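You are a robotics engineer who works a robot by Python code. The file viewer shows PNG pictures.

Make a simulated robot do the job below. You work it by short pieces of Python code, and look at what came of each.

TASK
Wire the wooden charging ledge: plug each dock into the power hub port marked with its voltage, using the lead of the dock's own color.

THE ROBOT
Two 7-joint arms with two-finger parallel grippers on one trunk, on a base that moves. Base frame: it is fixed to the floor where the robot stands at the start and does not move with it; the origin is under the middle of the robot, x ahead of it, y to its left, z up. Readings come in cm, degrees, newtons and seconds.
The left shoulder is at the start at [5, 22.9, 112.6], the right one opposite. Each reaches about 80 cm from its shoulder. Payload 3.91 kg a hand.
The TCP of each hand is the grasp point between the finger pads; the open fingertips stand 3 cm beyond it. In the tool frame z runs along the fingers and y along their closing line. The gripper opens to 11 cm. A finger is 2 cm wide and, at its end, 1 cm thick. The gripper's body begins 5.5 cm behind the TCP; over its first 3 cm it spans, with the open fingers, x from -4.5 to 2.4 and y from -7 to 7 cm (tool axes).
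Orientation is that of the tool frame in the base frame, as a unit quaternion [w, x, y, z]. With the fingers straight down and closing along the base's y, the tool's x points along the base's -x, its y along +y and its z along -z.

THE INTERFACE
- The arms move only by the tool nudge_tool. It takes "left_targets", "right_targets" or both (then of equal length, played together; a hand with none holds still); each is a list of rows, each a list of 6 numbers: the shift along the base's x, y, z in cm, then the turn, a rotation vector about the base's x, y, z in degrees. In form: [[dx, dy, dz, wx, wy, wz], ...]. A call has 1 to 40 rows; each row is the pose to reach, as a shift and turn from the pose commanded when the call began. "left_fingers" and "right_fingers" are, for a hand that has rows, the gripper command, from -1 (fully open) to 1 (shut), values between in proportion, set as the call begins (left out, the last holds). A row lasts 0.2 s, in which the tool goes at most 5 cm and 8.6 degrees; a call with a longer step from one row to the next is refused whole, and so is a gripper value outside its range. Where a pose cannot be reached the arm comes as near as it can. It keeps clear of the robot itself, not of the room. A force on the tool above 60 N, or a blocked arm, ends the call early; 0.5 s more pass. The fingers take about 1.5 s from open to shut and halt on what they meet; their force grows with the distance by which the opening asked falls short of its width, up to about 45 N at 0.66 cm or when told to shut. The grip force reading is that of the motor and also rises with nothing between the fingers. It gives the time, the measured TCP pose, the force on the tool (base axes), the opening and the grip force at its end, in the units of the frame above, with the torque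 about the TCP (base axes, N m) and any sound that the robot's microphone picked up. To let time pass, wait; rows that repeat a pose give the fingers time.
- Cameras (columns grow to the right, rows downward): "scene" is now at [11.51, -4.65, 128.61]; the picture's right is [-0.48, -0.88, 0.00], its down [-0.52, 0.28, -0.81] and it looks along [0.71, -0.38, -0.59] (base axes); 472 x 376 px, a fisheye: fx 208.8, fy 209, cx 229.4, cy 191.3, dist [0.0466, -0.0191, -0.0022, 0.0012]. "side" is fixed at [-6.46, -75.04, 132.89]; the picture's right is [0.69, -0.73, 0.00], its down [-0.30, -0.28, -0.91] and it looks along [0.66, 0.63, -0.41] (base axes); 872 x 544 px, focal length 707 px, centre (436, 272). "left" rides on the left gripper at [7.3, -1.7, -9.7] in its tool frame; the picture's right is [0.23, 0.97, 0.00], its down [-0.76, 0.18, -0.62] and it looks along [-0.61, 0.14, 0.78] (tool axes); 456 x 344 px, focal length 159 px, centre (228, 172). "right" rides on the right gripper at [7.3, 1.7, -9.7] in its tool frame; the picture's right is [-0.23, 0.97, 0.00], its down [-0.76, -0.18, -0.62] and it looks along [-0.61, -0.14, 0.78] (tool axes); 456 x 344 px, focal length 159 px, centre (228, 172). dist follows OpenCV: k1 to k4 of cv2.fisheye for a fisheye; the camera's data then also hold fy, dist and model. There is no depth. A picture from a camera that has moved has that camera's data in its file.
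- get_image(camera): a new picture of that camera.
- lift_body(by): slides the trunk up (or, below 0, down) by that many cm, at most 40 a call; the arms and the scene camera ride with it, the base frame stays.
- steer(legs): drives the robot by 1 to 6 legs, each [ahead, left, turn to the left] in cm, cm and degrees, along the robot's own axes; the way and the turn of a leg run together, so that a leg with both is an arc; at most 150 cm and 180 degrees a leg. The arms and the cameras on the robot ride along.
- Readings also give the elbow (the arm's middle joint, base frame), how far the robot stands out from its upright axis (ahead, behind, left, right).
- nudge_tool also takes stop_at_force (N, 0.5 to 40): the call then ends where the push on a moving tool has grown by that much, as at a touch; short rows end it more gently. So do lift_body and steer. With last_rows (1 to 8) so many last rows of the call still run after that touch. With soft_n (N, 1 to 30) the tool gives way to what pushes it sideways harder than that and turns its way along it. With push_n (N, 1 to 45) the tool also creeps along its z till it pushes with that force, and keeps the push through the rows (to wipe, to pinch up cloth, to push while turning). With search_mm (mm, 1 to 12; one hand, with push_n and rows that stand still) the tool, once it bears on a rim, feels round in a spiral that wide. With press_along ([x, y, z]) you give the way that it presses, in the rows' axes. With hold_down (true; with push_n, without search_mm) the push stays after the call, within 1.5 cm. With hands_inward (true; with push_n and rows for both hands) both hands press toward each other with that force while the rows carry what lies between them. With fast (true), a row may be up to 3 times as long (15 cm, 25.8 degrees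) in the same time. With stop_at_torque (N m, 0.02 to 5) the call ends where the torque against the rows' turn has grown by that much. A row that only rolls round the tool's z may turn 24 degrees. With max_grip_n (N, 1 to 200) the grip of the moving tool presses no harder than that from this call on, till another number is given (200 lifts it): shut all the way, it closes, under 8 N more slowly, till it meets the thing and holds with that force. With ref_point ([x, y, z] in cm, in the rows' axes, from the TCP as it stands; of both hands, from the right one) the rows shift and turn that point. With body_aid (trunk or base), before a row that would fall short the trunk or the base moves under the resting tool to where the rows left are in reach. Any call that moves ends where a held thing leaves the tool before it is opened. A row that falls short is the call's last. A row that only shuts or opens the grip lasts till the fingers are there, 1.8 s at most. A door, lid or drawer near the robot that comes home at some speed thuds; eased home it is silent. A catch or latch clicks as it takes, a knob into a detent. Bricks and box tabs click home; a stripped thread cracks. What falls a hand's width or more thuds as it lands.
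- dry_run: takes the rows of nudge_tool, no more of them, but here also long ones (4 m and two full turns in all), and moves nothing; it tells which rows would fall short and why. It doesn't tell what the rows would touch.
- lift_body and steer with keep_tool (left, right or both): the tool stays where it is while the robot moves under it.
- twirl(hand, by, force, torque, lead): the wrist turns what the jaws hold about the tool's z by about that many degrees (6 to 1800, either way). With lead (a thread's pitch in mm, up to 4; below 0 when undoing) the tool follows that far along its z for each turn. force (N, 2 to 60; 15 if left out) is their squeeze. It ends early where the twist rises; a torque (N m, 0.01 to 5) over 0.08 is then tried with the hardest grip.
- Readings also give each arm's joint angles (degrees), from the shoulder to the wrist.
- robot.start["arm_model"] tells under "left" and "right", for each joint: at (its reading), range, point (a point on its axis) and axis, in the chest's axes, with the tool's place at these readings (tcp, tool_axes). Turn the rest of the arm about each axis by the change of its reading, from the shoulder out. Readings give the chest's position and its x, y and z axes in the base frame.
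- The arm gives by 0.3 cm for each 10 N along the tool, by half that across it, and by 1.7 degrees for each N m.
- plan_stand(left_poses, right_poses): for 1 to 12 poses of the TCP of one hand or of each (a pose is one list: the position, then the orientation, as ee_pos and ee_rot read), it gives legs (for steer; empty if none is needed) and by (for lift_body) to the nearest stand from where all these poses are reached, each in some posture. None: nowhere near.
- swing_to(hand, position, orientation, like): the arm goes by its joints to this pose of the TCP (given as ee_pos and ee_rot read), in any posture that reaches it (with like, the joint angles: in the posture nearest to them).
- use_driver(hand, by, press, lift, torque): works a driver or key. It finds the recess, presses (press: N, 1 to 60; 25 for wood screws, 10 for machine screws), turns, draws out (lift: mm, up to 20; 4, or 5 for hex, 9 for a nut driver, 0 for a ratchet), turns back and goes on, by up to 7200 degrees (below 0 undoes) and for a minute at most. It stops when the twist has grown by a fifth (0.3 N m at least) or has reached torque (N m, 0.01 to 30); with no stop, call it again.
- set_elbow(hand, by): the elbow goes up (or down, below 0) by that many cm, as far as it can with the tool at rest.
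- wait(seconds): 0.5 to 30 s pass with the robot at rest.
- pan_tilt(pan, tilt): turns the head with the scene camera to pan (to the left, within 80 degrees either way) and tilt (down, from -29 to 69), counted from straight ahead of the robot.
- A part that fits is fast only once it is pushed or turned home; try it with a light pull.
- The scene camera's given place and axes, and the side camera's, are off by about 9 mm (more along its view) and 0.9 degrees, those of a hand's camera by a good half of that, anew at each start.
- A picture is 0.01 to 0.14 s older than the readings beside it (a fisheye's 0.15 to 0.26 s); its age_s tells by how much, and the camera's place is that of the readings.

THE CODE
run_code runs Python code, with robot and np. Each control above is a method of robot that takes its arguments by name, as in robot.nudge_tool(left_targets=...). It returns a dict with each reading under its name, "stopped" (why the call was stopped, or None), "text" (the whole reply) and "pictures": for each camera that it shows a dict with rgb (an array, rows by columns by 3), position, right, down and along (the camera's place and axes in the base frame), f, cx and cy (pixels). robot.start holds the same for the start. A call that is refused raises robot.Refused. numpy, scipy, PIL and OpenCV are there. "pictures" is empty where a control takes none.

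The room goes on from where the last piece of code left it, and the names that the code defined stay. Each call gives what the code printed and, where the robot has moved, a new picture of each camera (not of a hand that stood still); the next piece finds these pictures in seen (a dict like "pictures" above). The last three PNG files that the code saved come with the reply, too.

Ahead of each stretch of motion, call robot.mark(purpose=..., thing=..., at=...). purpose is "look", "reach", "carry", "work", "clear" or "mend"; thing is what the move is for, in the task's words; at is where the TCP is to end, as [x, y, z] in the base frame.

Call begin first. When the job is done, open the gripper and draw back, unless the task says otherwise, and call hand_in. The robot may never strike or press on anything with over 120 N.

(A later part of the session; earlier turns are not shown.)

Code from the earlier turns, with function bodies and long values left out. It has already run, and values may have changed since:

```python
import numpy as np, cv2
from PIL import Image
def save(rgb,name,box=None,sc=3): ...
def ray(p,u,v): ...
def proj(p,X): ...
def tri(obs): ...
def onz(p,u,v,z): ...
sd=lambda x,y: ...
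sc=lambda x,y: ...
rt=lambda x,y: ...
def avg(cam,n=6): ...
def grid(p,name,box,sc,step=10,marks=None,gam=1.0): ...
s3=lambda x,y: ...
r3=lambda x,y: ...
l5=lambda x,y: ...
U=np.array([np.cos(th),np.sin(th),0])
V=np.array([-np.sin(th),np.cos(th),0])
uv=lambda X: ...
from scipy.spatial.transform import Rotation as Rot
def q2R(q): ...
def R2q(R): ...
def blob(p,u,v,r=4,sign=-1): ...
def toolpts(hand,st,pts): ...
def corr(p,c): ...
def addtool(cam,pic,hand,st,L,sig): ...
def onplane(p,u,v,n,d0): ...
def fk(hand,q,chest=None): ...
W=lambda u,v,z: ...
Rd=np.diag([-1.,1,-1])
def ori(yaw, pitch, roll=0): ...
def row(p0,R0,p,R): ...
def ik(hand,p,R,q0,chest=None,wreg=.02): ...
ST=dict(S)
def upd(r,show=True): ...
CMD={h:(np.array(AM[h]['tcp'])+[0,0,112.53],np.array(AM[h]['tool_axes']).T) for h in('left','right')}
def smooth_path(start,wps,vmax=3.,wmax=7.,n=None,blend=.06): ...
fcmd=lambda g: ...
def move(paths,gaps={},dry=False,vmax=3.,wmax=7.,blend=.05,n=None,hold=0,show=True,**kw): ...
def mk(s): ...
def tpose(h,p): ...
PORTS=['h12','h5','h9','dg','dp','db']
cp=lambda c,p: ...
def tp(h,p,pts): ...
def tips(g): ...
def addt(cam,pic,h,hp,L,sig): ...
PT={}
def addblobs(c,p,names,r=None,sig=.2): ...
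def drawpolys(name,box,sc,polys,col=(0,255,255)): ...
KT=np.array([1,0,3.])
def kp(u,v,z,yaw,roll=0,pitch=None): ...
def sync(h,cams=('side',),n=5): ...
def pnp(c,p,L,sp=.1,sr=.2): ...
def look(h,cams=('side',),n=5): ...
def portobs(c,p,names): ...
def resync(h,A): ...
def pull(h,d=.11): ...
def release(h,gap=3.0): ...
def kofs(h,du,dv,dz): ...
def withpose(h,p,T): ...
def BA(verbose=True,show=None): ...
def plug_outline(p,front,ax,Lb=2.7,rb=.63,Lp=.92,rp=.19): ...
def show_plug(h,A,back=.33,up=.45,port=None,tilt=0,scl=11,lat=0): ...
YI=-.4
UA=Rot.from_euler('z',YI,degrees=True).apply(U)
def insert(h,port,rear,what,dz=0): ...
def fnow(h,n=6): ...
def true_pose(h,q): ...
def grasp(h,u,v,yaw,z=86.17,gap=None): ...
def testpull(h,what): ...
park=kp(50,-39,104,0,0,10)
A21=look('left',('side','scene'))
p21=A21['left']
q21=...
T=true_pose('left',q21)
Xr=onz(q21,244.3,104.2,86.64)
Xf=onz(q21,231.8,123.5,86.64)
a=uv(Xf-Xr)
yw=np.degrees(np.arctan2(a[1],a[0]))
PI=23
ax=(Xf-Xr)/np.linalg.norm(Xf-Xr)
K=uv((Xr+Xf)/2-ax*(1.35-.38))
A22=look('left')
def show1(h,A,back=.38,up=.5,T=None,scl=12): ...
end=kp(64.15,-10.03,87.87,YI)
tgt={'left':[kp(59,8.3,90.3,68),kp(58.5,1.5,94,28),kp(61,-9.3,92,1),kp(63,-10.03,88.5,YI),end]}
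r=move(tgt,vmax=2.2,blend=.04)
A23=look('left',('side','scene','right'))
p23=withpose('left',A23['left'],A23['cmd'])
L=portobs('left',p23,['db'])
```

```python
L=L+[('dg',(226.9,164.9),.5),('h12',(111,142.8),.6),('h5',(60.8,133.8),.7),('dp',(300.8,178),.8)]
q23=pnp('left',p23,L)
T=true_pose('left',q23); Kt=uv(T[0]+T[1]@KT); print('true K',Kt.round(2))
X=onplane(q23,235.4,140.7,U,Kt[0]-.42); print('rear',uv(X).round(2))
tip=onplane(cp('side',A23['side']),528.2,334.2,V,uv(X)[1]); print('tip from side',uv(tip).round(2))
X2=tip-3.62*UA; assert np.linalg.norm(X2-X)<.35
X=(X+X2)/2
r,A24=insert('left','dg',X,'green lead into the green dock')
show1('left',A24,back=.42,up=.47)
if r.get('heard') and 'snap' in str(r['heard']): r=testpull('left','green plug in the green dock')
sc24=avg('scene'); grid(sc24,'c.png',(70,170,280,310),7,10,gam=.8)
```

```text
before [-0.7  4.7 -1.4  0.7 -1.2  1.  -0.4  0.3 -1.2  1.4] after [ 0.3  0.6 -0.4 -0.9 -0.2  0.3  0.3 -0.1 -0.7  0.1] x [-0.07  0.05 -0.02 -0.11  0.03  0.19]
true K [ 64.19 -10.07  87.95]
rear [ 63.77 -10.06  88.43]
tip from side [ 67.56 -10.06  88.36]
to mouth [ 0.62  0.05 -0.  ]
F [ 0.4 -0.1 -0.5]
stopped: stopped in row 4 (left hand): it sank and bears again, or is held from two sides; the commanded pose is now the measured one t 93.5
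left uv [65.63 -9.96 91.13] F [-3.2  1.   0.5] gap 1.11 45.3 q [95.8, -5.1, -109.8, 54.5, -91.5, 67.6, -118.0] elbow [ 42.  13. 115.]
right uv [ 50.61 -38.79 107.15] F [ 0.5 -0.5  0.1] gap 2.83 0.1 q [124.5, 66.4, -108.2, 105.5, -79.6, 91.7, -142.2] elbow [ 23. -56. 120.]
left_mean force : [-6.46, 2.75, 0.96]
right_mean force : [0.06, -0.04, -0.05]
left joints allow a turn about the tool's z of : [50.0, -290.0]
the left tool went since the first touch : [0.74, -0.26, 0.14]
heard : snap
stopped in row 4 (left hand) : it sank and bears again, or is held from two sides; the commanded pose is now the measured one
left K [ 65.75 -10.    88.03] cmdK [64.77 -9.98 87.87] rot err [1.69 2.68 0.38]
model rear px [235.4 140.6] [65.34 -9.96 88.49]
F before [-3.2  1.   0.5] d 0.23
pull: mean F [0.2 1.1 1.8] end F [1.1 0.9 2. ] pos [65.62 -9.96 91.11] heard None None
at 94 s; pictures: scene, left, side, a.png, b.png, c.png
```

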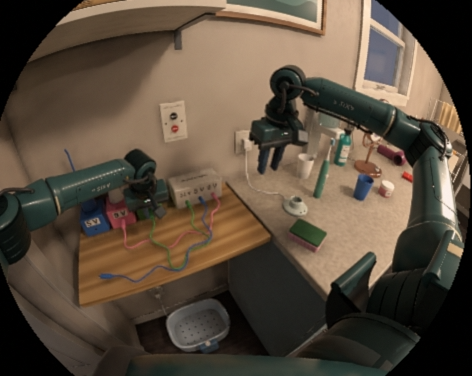

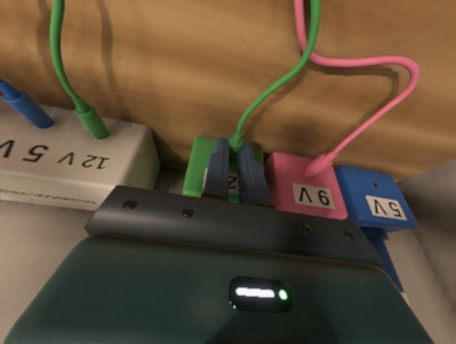

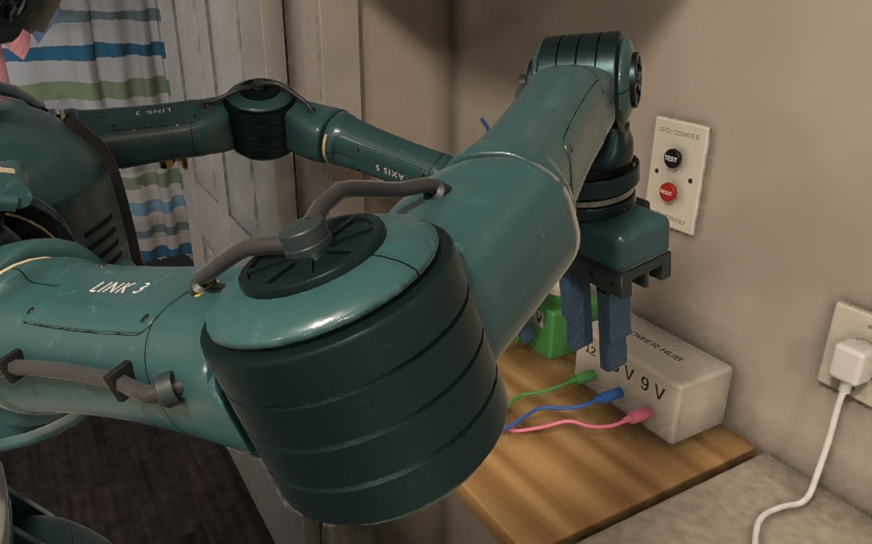

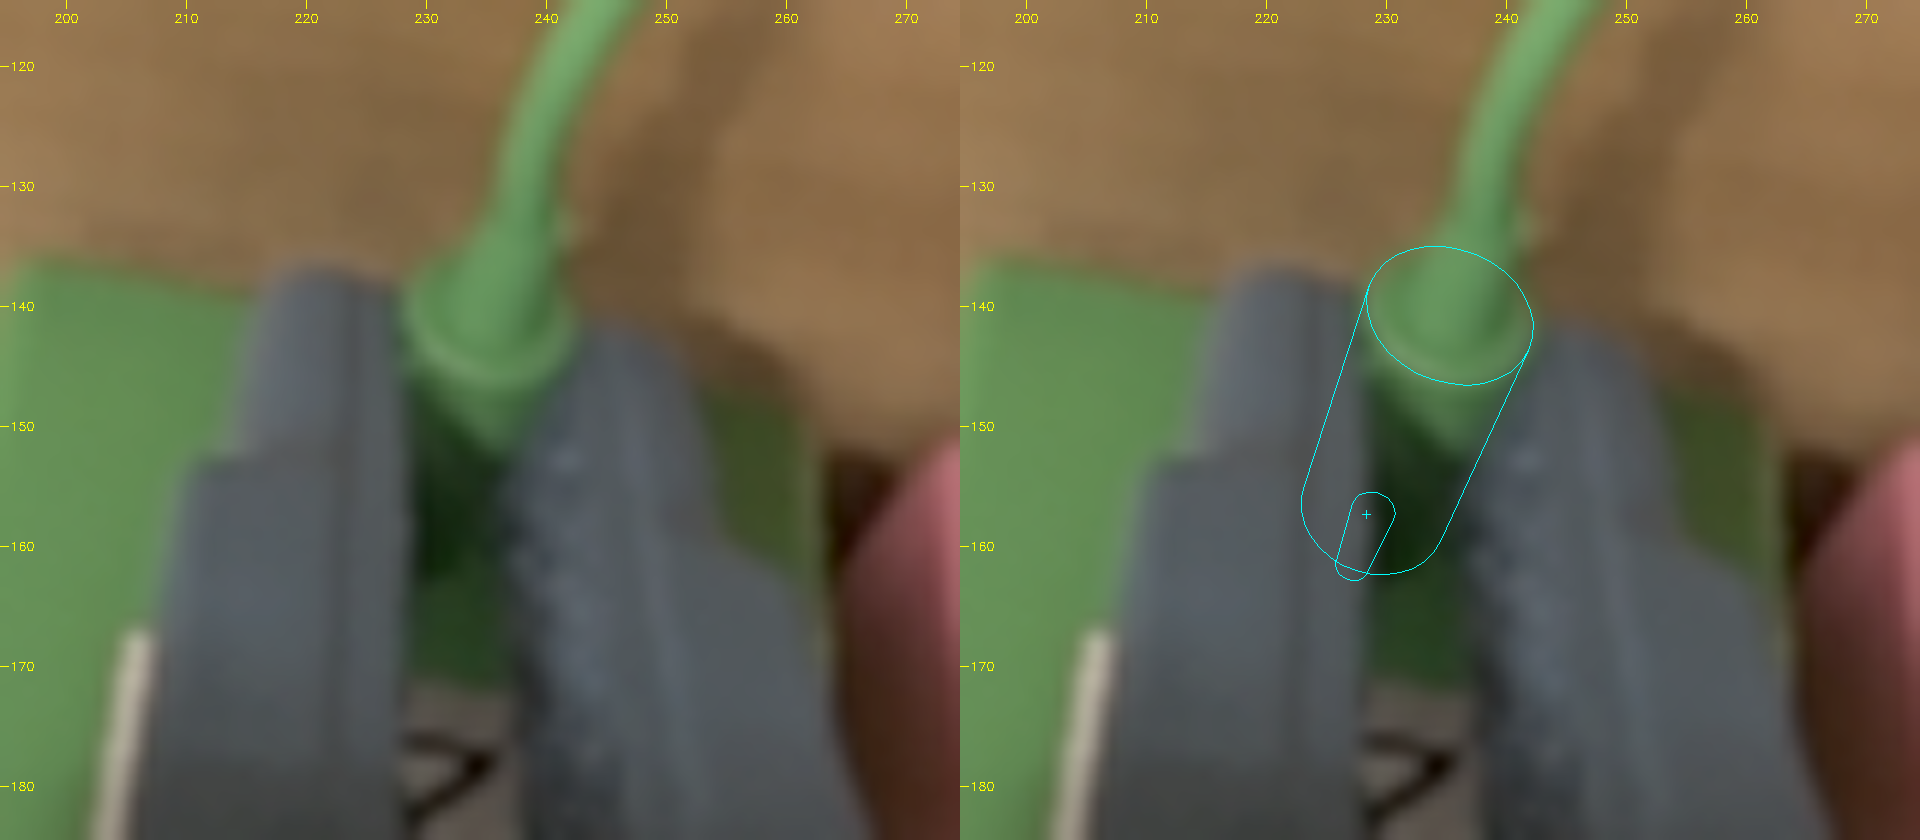

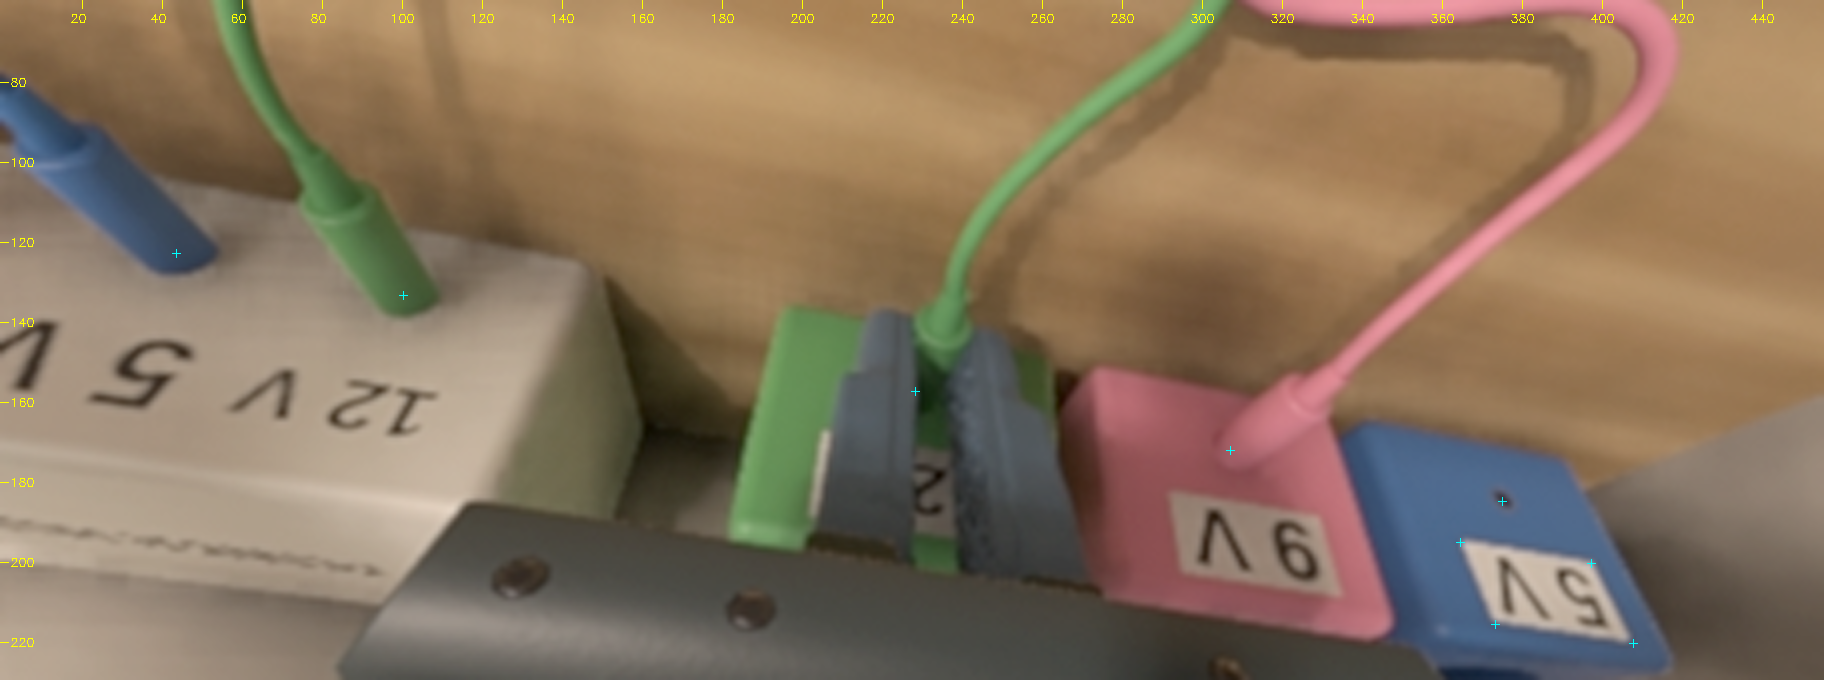

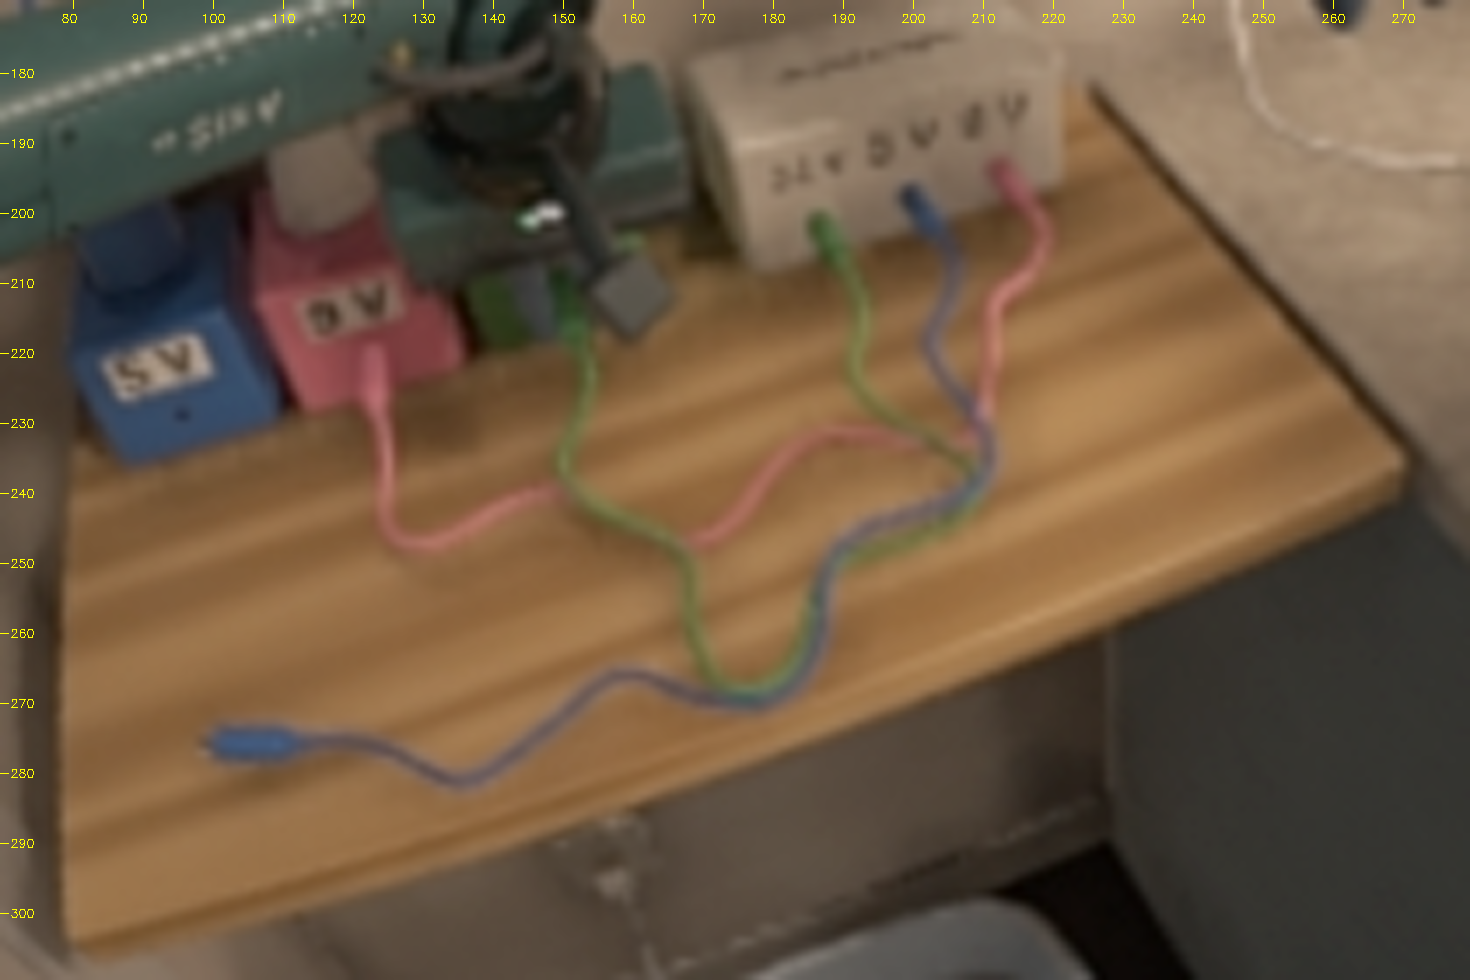

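```python
r=pull('left',.12)
qs=cp('scene',sc24); Xr=onz(qs,108.5,275.8,86.64); Xf=onz(qs,100,275.7,86.64); a=uv(Xf-Xr); yw=np.degrees(np.arctan2(a[1],a[0])); print(uv(Xr).round(2),uv(Xf).round(2),yw)
if uv(np.array(r['left_mean force']))[0]>1.8 and not r.get('heard'):
    ax=(Xf-Xr)/np.linalg.norm(Xf-Xr); K=uv((Xr+Xf)/2-ax*(1.35-.38))
    hov=kp(K[0],K[1],90.3,yw)
    robot.mark(purpose='clear',thing='green plug in the green dock',at=list(kofs('left',-1.5,0,3.8)[0]))
    r=release('left'); print(r['left_finger_gap'],r.get('heard'),r['stopped'])
    robot.mark(purpose='reach',thing='blue lead, left plug',at=list(kp(K[0],K[1],86.1,yw)[0]))
    tgt={'left':[kofs('left',-1.5,0,3.8),kp(57.5,-1.5,92.3,40),hov]}
    move(tgt,dry=True)
    r=move(tgt,vmax=2.5)
    A25=look('left',('scene',)); p25=A25['left']
    grid(p25,'a.png',(20,40,340,200),5,10,gam=.7,marks=[proj(cp('left',p25),X) for X in [PT[k] for k in PORTS+['lb1','lb2','lb3','lb4','cFL']]])
```

```text
pull: mean F [3.8 1.6 2.5] end F [3.3 1.1 2. ] pos [65.6  -9.95 91.1 ] heard None None
[51.09  5.53 86.64] [51.92  7.89 86.64] 70.72380083871043
2.98 None None
14 every row is in reach
stopped: None t 99.2
left uv [51.22  5.44 93.4 ] F [ 0.1 -0.2 -0.4] gap 2.98 0.0 q [109.6, 16.7, -116.8, 99.5, -86.2, 86.3, -31.6] elbow [ 40.  25. 122.]
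right uv [ 50.64 -38.79 107.13] F [-0.2 -0.2  0.3] gap 2.83 0.1 q [124.6, 66.3, -108.1, 105.4, -79.6, 91.8, -142.2] elbow [ 23. -56. 120.]
left joints allow a turn about the tool's z of : [140.0, -200.0]
left K [51.28  5.69 90.2 ] cmdK [51.19  5.8  90.3 ] rot err [-0.27  0.12 -0.27]
at 99 s; pictures: scene, left, side, a.png
```

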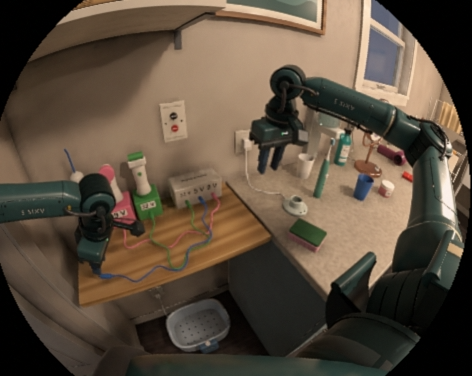

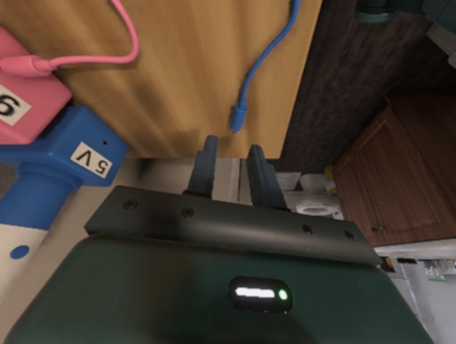

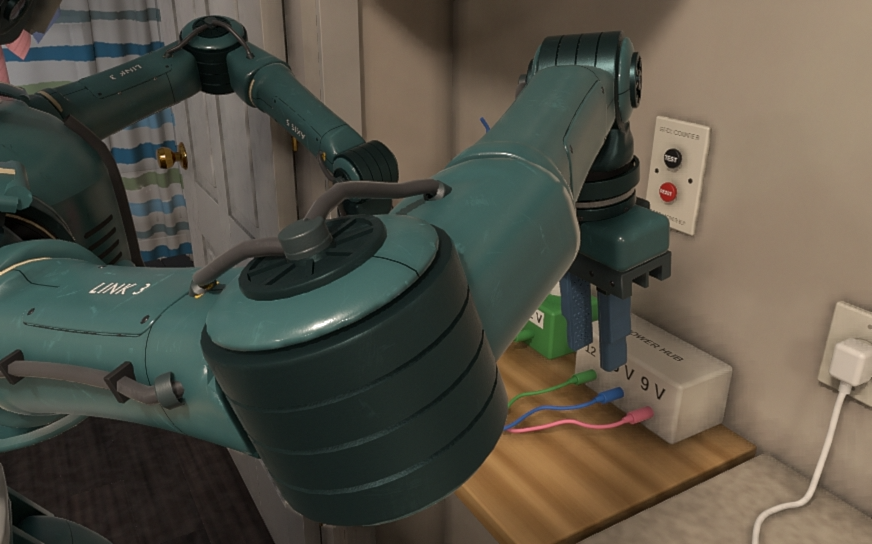

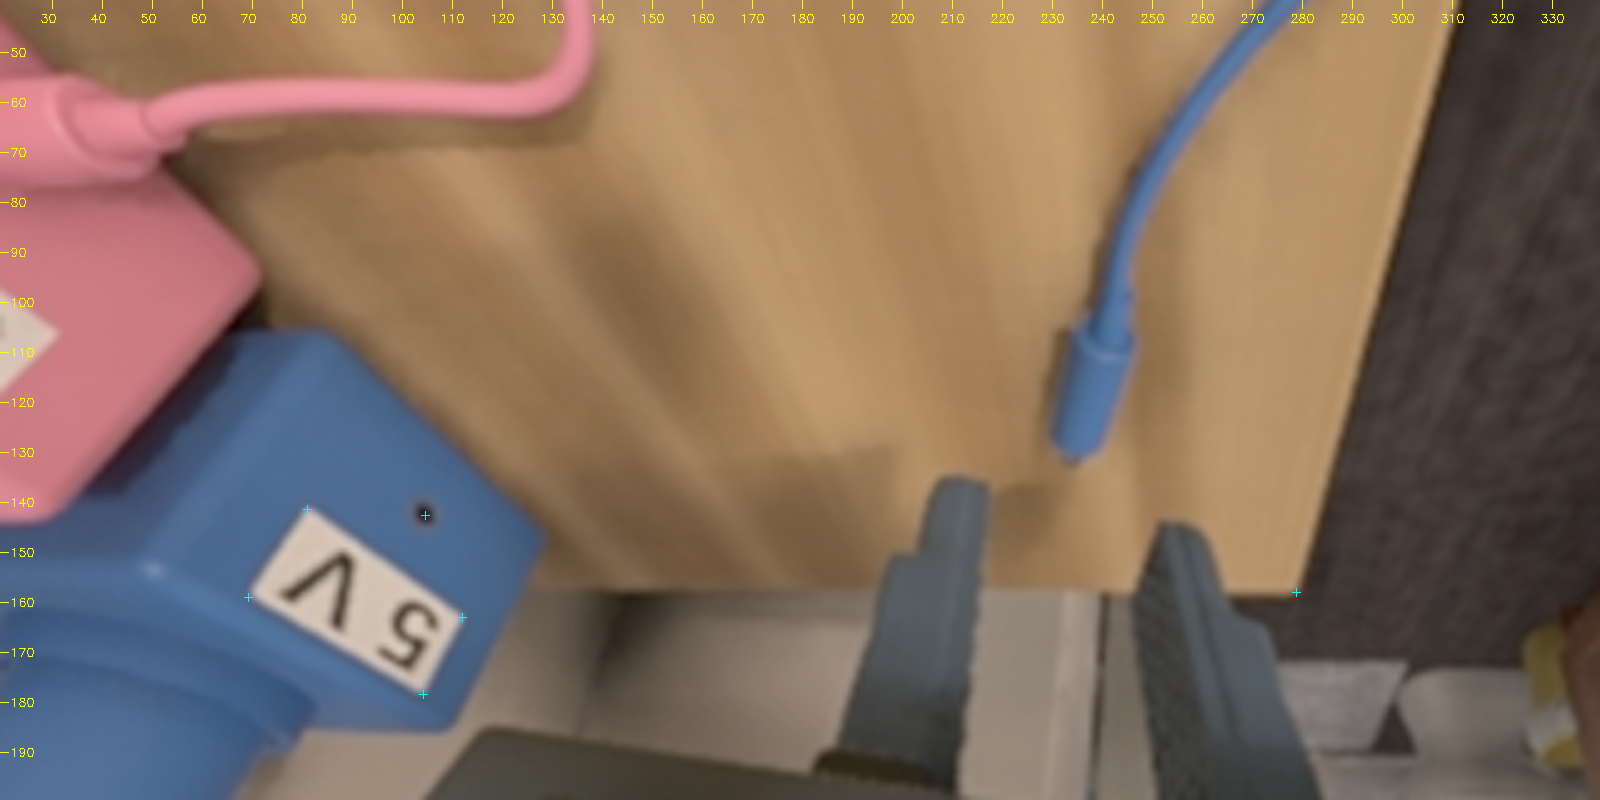

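```python
LB25=[('db',blob(p25,104.5,142.5,5),.3),('lb1',(81.5,141),.8),('lb2',(69.5,158.7),.8),('lb3',(104.3,178.3),.8),('lb4',(112.3,163),.8),('cFL',(279,158.8),.8)]
q25=pnp('left',p25,LB25)
T=true_pose('left',q25); print('true K',uv(T[0]+T[1]@KT).round(2),np.round(row(*CMD['left'],*T),2))
Xr=onz(q25,240.7,107.3,86.64); Xf=onz(q25,234.8,127.8,86.64); a=uv(Xf-Xr); yw=np.degrees(np.arctan2(a[1],a[0])); print(uv(Xr).round(2),uv(Xf).round(2),yw,np.linalg.norm(a))
assert 60<yw<90 and abs(np.linalg.norm(a)-2.7)<.4 and np.linalg.norm(T[0]-CMD['left'][0])<.35
CMD['left']=((T[0]+CMD['left'][0])/2,Rot.from_matrix([T[1],CMD['left'][1]]).mean().as_matrix())
ax=(Xf-Xr)/np.linalg.norm(Xf-Xr); K=uv((Xr+Xf)/2-ax*(1.35-.38)); print(K)
r=grasp('left',K[0],K[1],yw,z=86.09)
A26=look('left',())
show1('left',A26,back=.42,up=.47)
```

```text
before [ 0.6  0.9 -0.6  0.6 -0.4  0.5 -0.1  0.2 -0.5  0.  -0.1 -1. ] after [ 0.7  0.2 -0.5  0.3 -0.4  0.1 -0.2 -0.1 -0.5 -0.2 -0.1 -0.8] x [-0.    0.   -0.    0.01  0.01 -0.1 ]
true K [51.28  5.69 90.2 ] [ 0.07 -0.11 -0.09 -0.32  0.05 -0.21]
[50.89  5.07 86.64] [51.73  7.81 86.64] 72.80681998093628 2.8665378199746843
[51.02272054  5.51319548 86.64      ]
down None [ 0.7 -0.9  0.5]
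stopped: None t 101.6
left uv [51.07  5.39 89.3 ] F [ 0.2 -0.1 -1.1] gap 1.12 44.5 q [105.0, 14.7, -119.2, 97.8, -89.2, 83.8, -27.4] elbow [ 41.  24. 120.]
right uv [ 50.65 -38.8  107.12] F [-0.4  0.4 -0.1] gap 2.83 0.1 q [124.6, 66.3, -108.1, 105.4, -79.6, 91.8, -142.2] elbow [ 23. -56. 120.]
left_mean force : [0.39, 0.02, 0.08]
right_mean force : [0.37, 0.09, -0.2]
left joints allow a turn about the tool's z of : [140.0, -200.0]
left K [51.17  5.61 86.06] cmdK [51.02  5.51 86.09] rot err [0.11 0.05 0.06]
model rear px [235.4 140.6] [50.9   5.11 86.56]
at 102 s; pictures: scene, left, side, a.png, b.png
```

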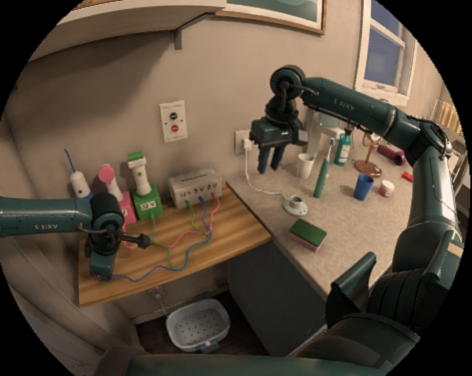

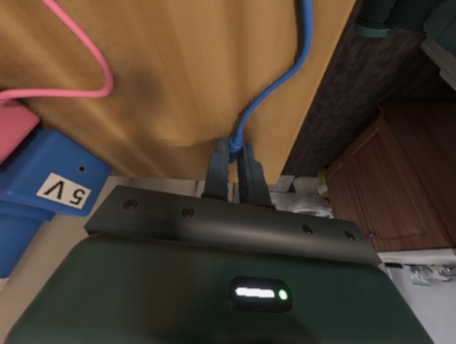

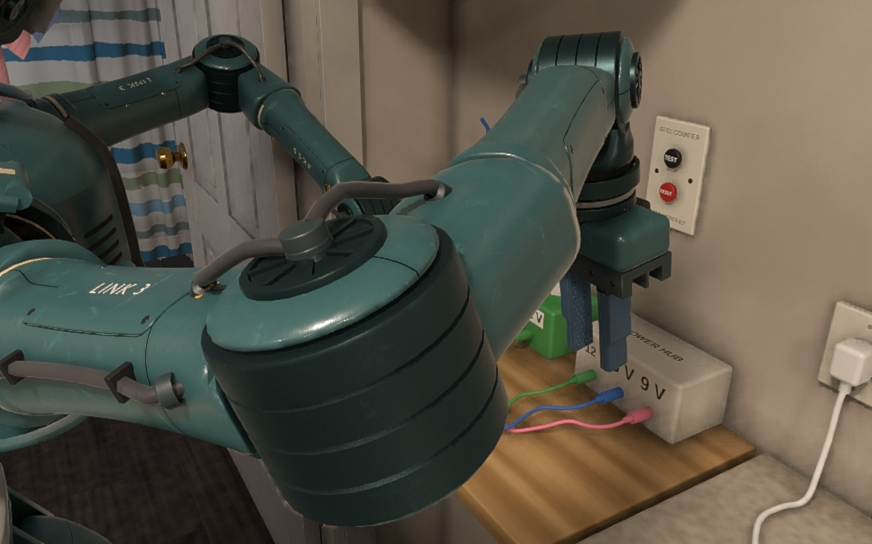

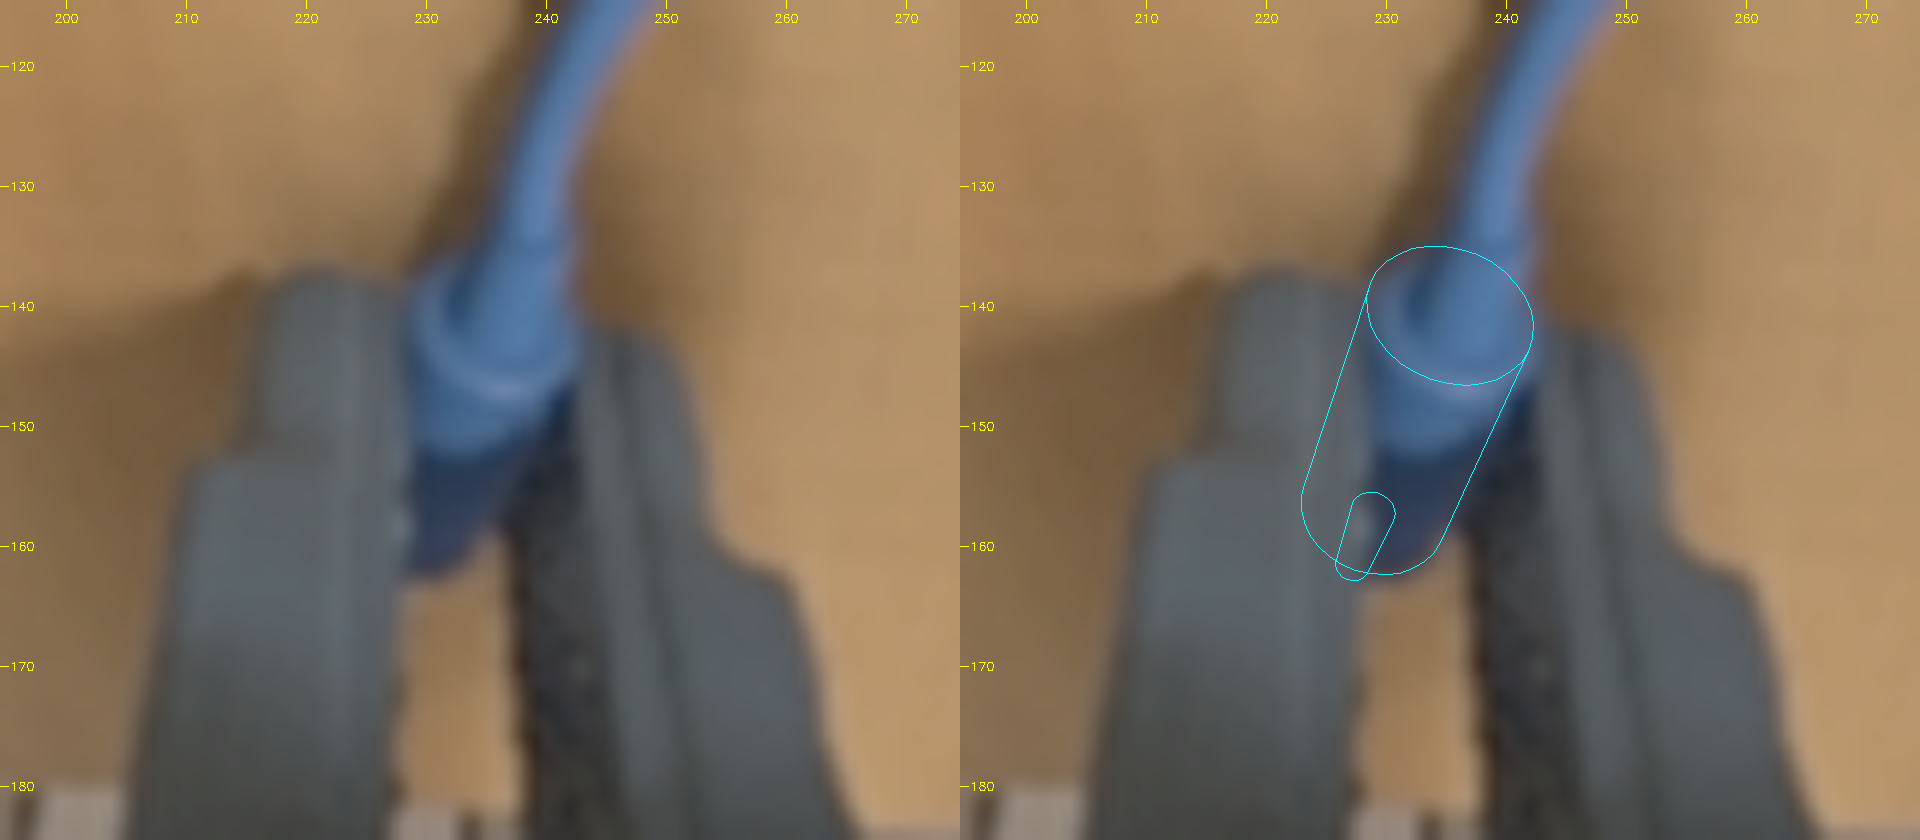

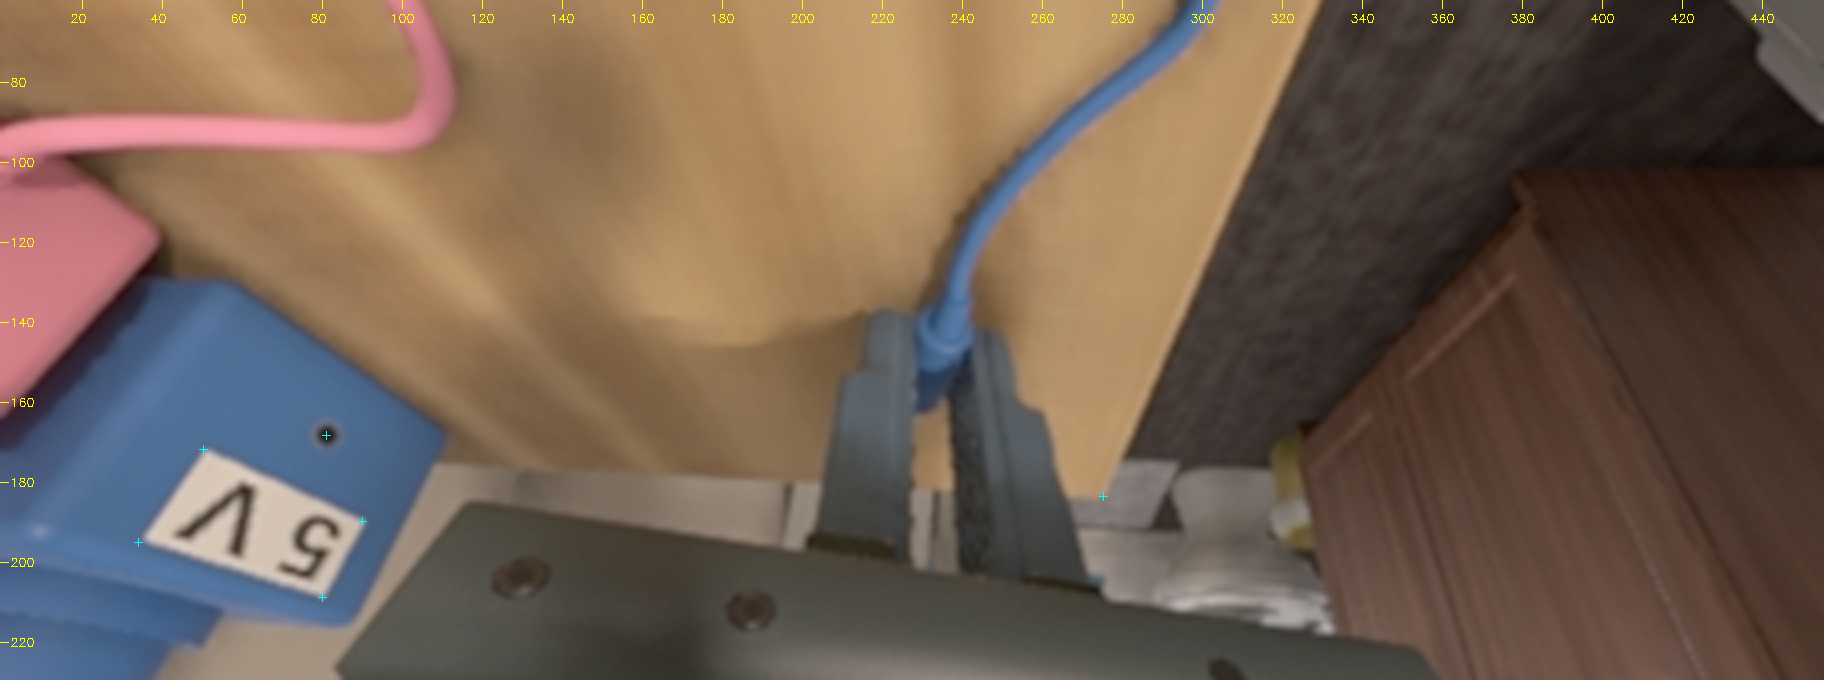

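```python
end=kp(64.25,7.95,87.84,YI)
robot.mark(purpose='carry',thing='blue lead, plug for the blue dock',at=list(end[0]))
tgt={'left':[kp(51.8,5.9,90.3,63),kp(56,7.4,93,28),kp(61,7.95,91.5,1),kp(63.1,7.95,88.5,YI),end]}
move({'left':tgt['left']+[kp(66,7.95,88.2,YI,0,14)]},dry=True)
r=move(tgt,vmax=1.8,blend=.04)
A27=look('left',('scene',))
show1('left',A27,back=.37,up=.55)
p27=withpose('left',A27['left'],A27['cmd'])
grid(p27,'b.png',(0,100,290,215),6,10,gam=.7,marks=[proj(cp('left',p27),PT[k]) for k in PORTS+['lb1','lb4']])
grid(A27['scene'],'c.png',(70,170,280,310),7,10,gam=.8)
```

```text
16 every row is in reach
stopped: None t 105.3
left uv [63.97  8.08 90.91] F [ 0.8 -0.3  0.3] gap 1.12 44.8 q [102.4, 27.2, -116.1, 87.3, -99.3, 58.6, -115.4] elbow [ 39.  30. 118.]
right uv [ 50.65 -38.81 107.12] F [-0.8  0.1  0.5] gap 2.83 0.1 q [124.6, 66.4, -108.2, 105.5, -79.6, 91.7, -142.2] elbow [ 23. -56. 120.]
left joints allow a turn about the tool's z of : [50.0, -290.0]
left K [64.35  8.01 87.71] cmdK [64.25  7.95 87.84] rot err [-0.21 -0.19  0.04]
model rear px [235.2 141.7] [63.88  7.95 88.39]
at 108 s; pictures: scene, left, side, a.png, b.png, c.png
```

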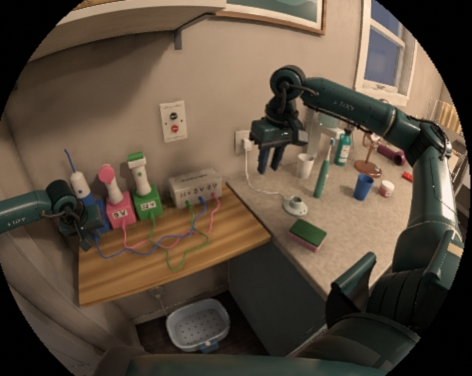

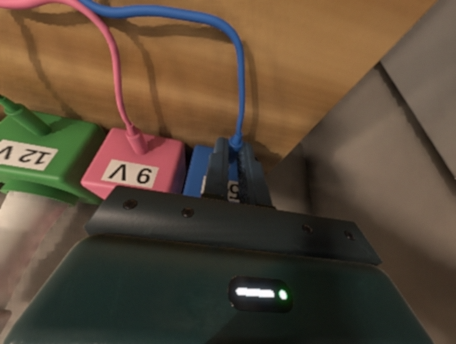

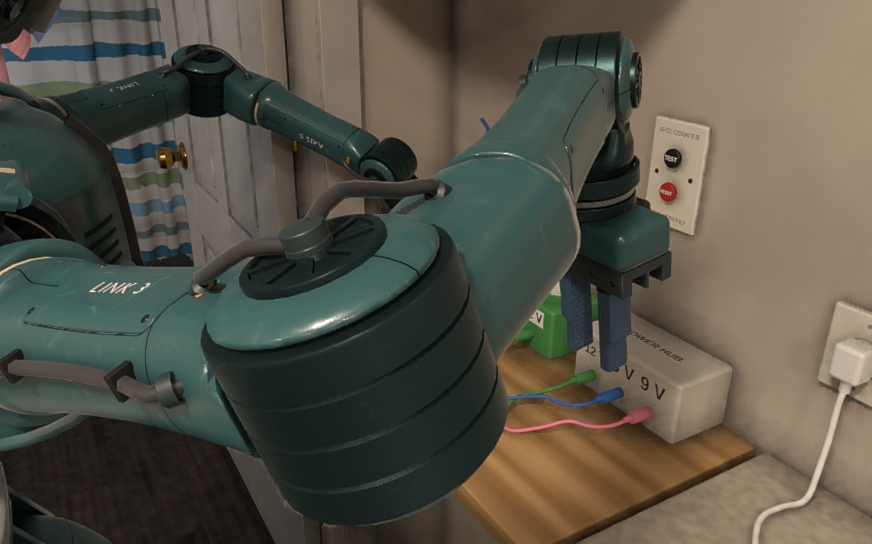

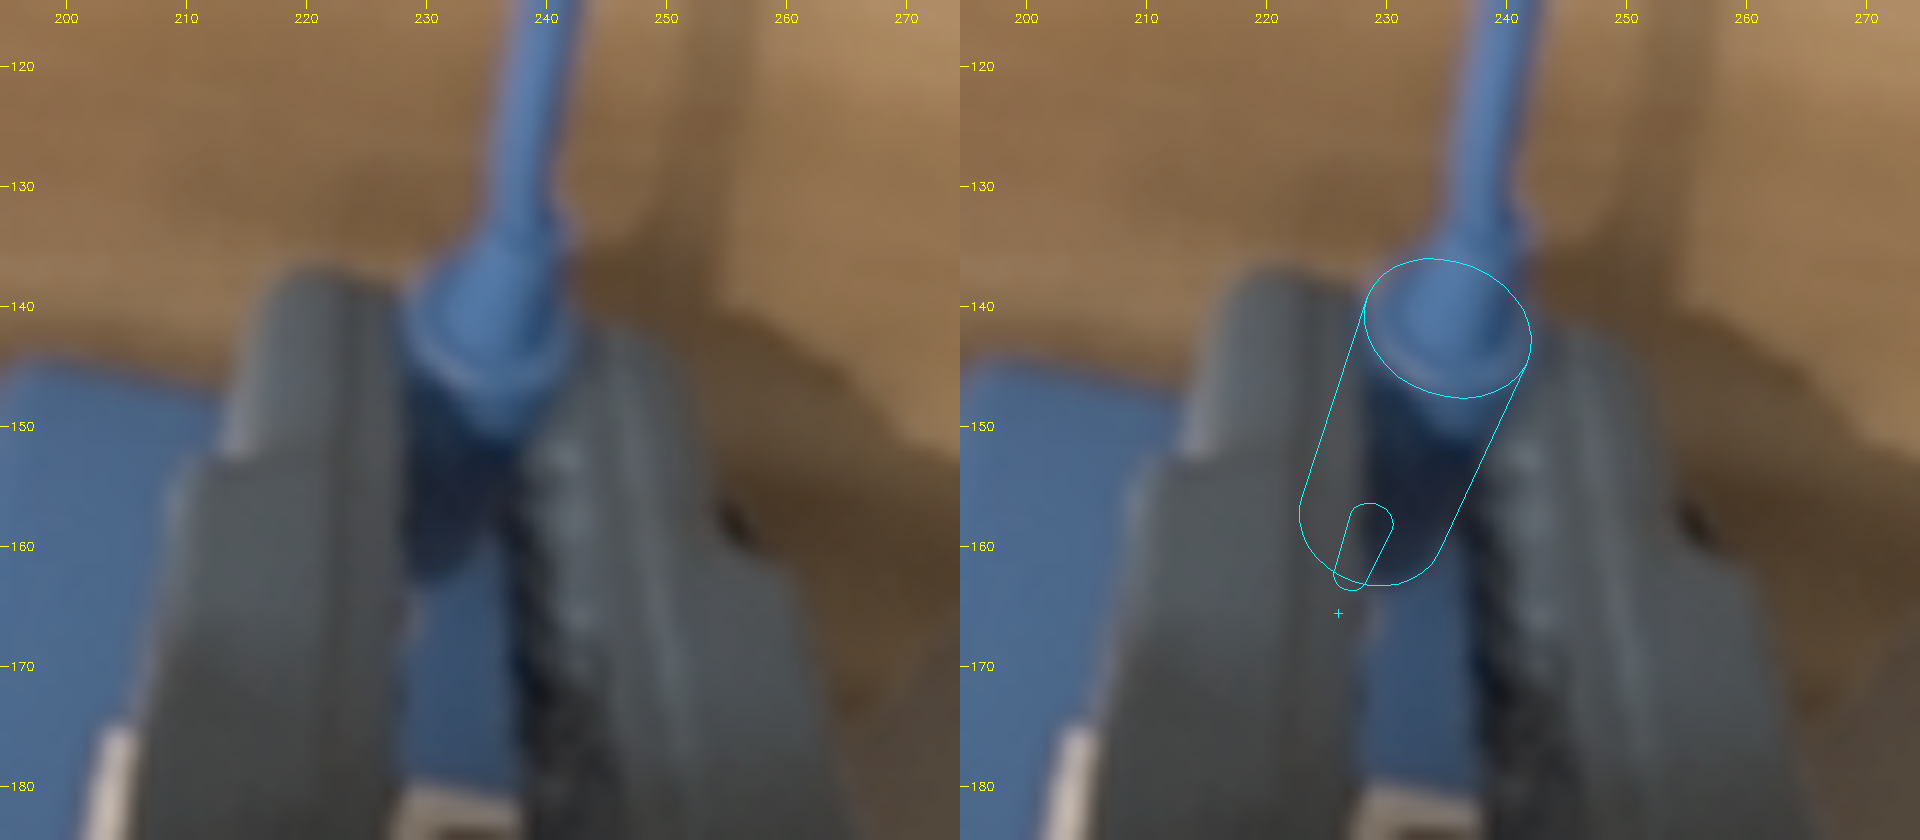

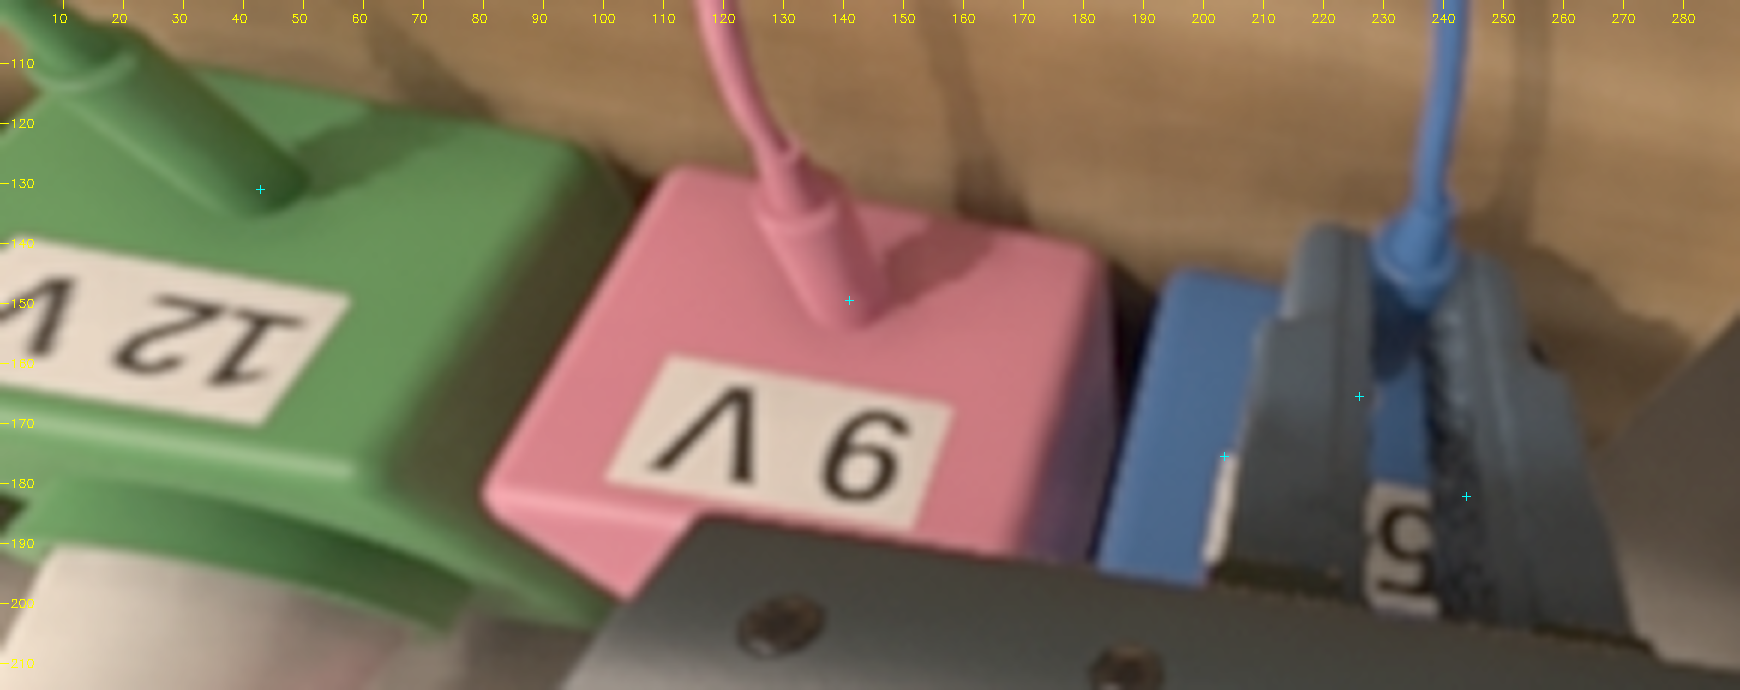

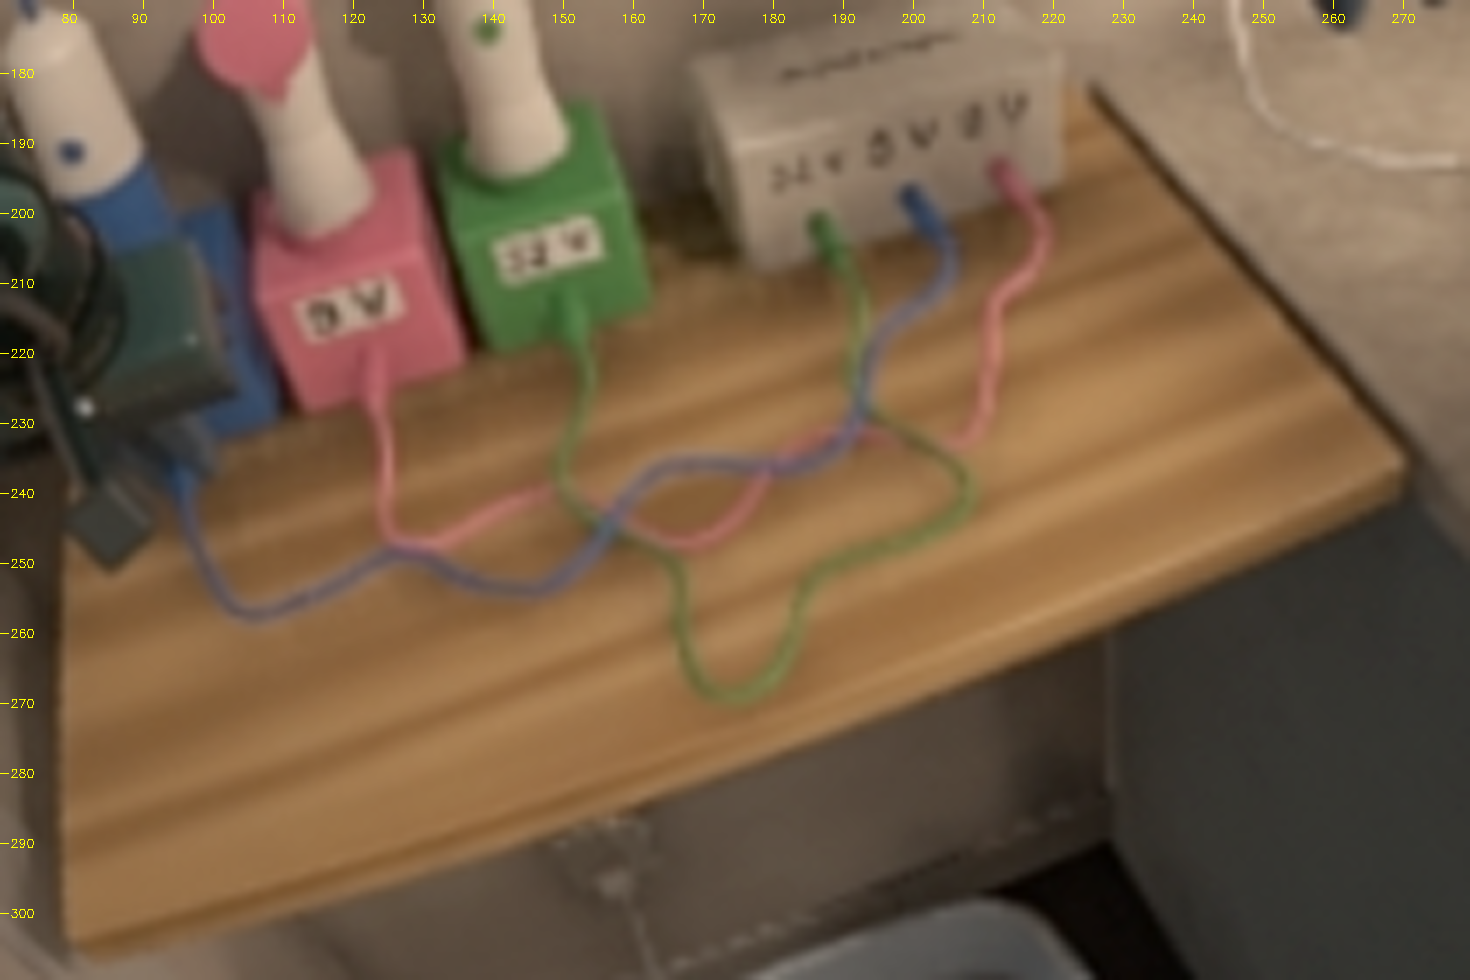

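```python
L=[('db',(226.2,165.5),.7),('dp',(140.5,149.7),.5),('dg',(42.3,130.7),.7),('lb1',(203.4,174.9),.8)]
q27=pnp('left',p27,L)
T=true_pose('left',q27); Kt=uv(T[0]+T[1]@KT); print('true K',Kt.round(2))
X=onplane(q27,235.3,141.7,U,Kt[0]-.34); print('rear',uv(X).round(2))
r,A28=insert('left','db',X,'blue lead into the blue dock',dz=.04)
show1('left',A28,back=.37,up=.55)
if r.get('heard') and 'snap' in str(r['heard']):
    F=uv(np.array(ST['left_wrist_force'])); d=float(np.clip((4.2-F[0])/27,.2,.35))
    robot.mark(purpose='work',thing='blue plug in the blue dock, light test pull',at=list(CMD['left'][0]-UA*d))
    r=pull('left',d)
```

```text
before [-0.3  0.1  1.2 -0.2  0.9  0.6  0.2  0.8] after [-0.5 -0.1  0.5 -0.5 -0.1  0.3 -0.1  0.7] x [ 0.01  0.01  0.03 -0.01  0.03  0.01]
true K [64.28  7.97 87.84]
rear [63.94  7.99 88.36]
to mouth [ 0.66 -0.02  0.08]
F [ 0.2 -1.1  0. ]
stopped: stopped in row 4 (left hand): it sank and bears again, or is held from two sides; the commanded pose is now the measured one t 115.8
left uv [65.98  8.12 91.5 ] F [ 0.   0.  -0.7] gap 1.11 44.9 q [99.9, 22.1, -112.5, 73.1, -87.6, 66.3, -129.1] elbow [ 40.  28. 117.]
right uv [ 50.65 -38.8  107.13] F [ 1.3 -0.1  0. ] gap 2.83 0.0 q [124.6, 66.4, -108.2, 105.5, -79.6, 91.7, -142.2] elbow [ 23. -56. 120.]
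left_mean force : [-8.8, 3.21, 1.01]
right_mean force : [0.0, 0.07, 0.02]
left joints allow a turn about the tool's z of : [40.0, -300.0]
the left tool went since the first touch : [0.78, -0.27, 0.36]
stopped in row 4 (left hand) : it sank and bears again, or is held from two sides; the commanded pose is now the measured one
left K [65.72  8.14 88.15] cmdK [64.91  7.93 87.92] rot err [3.16 7.93 0.18]
model rear px [235.2 141.7] [65.46  8.15 88.84]
at 116 s; pictures: scene, left, side, a.png, b.png
```

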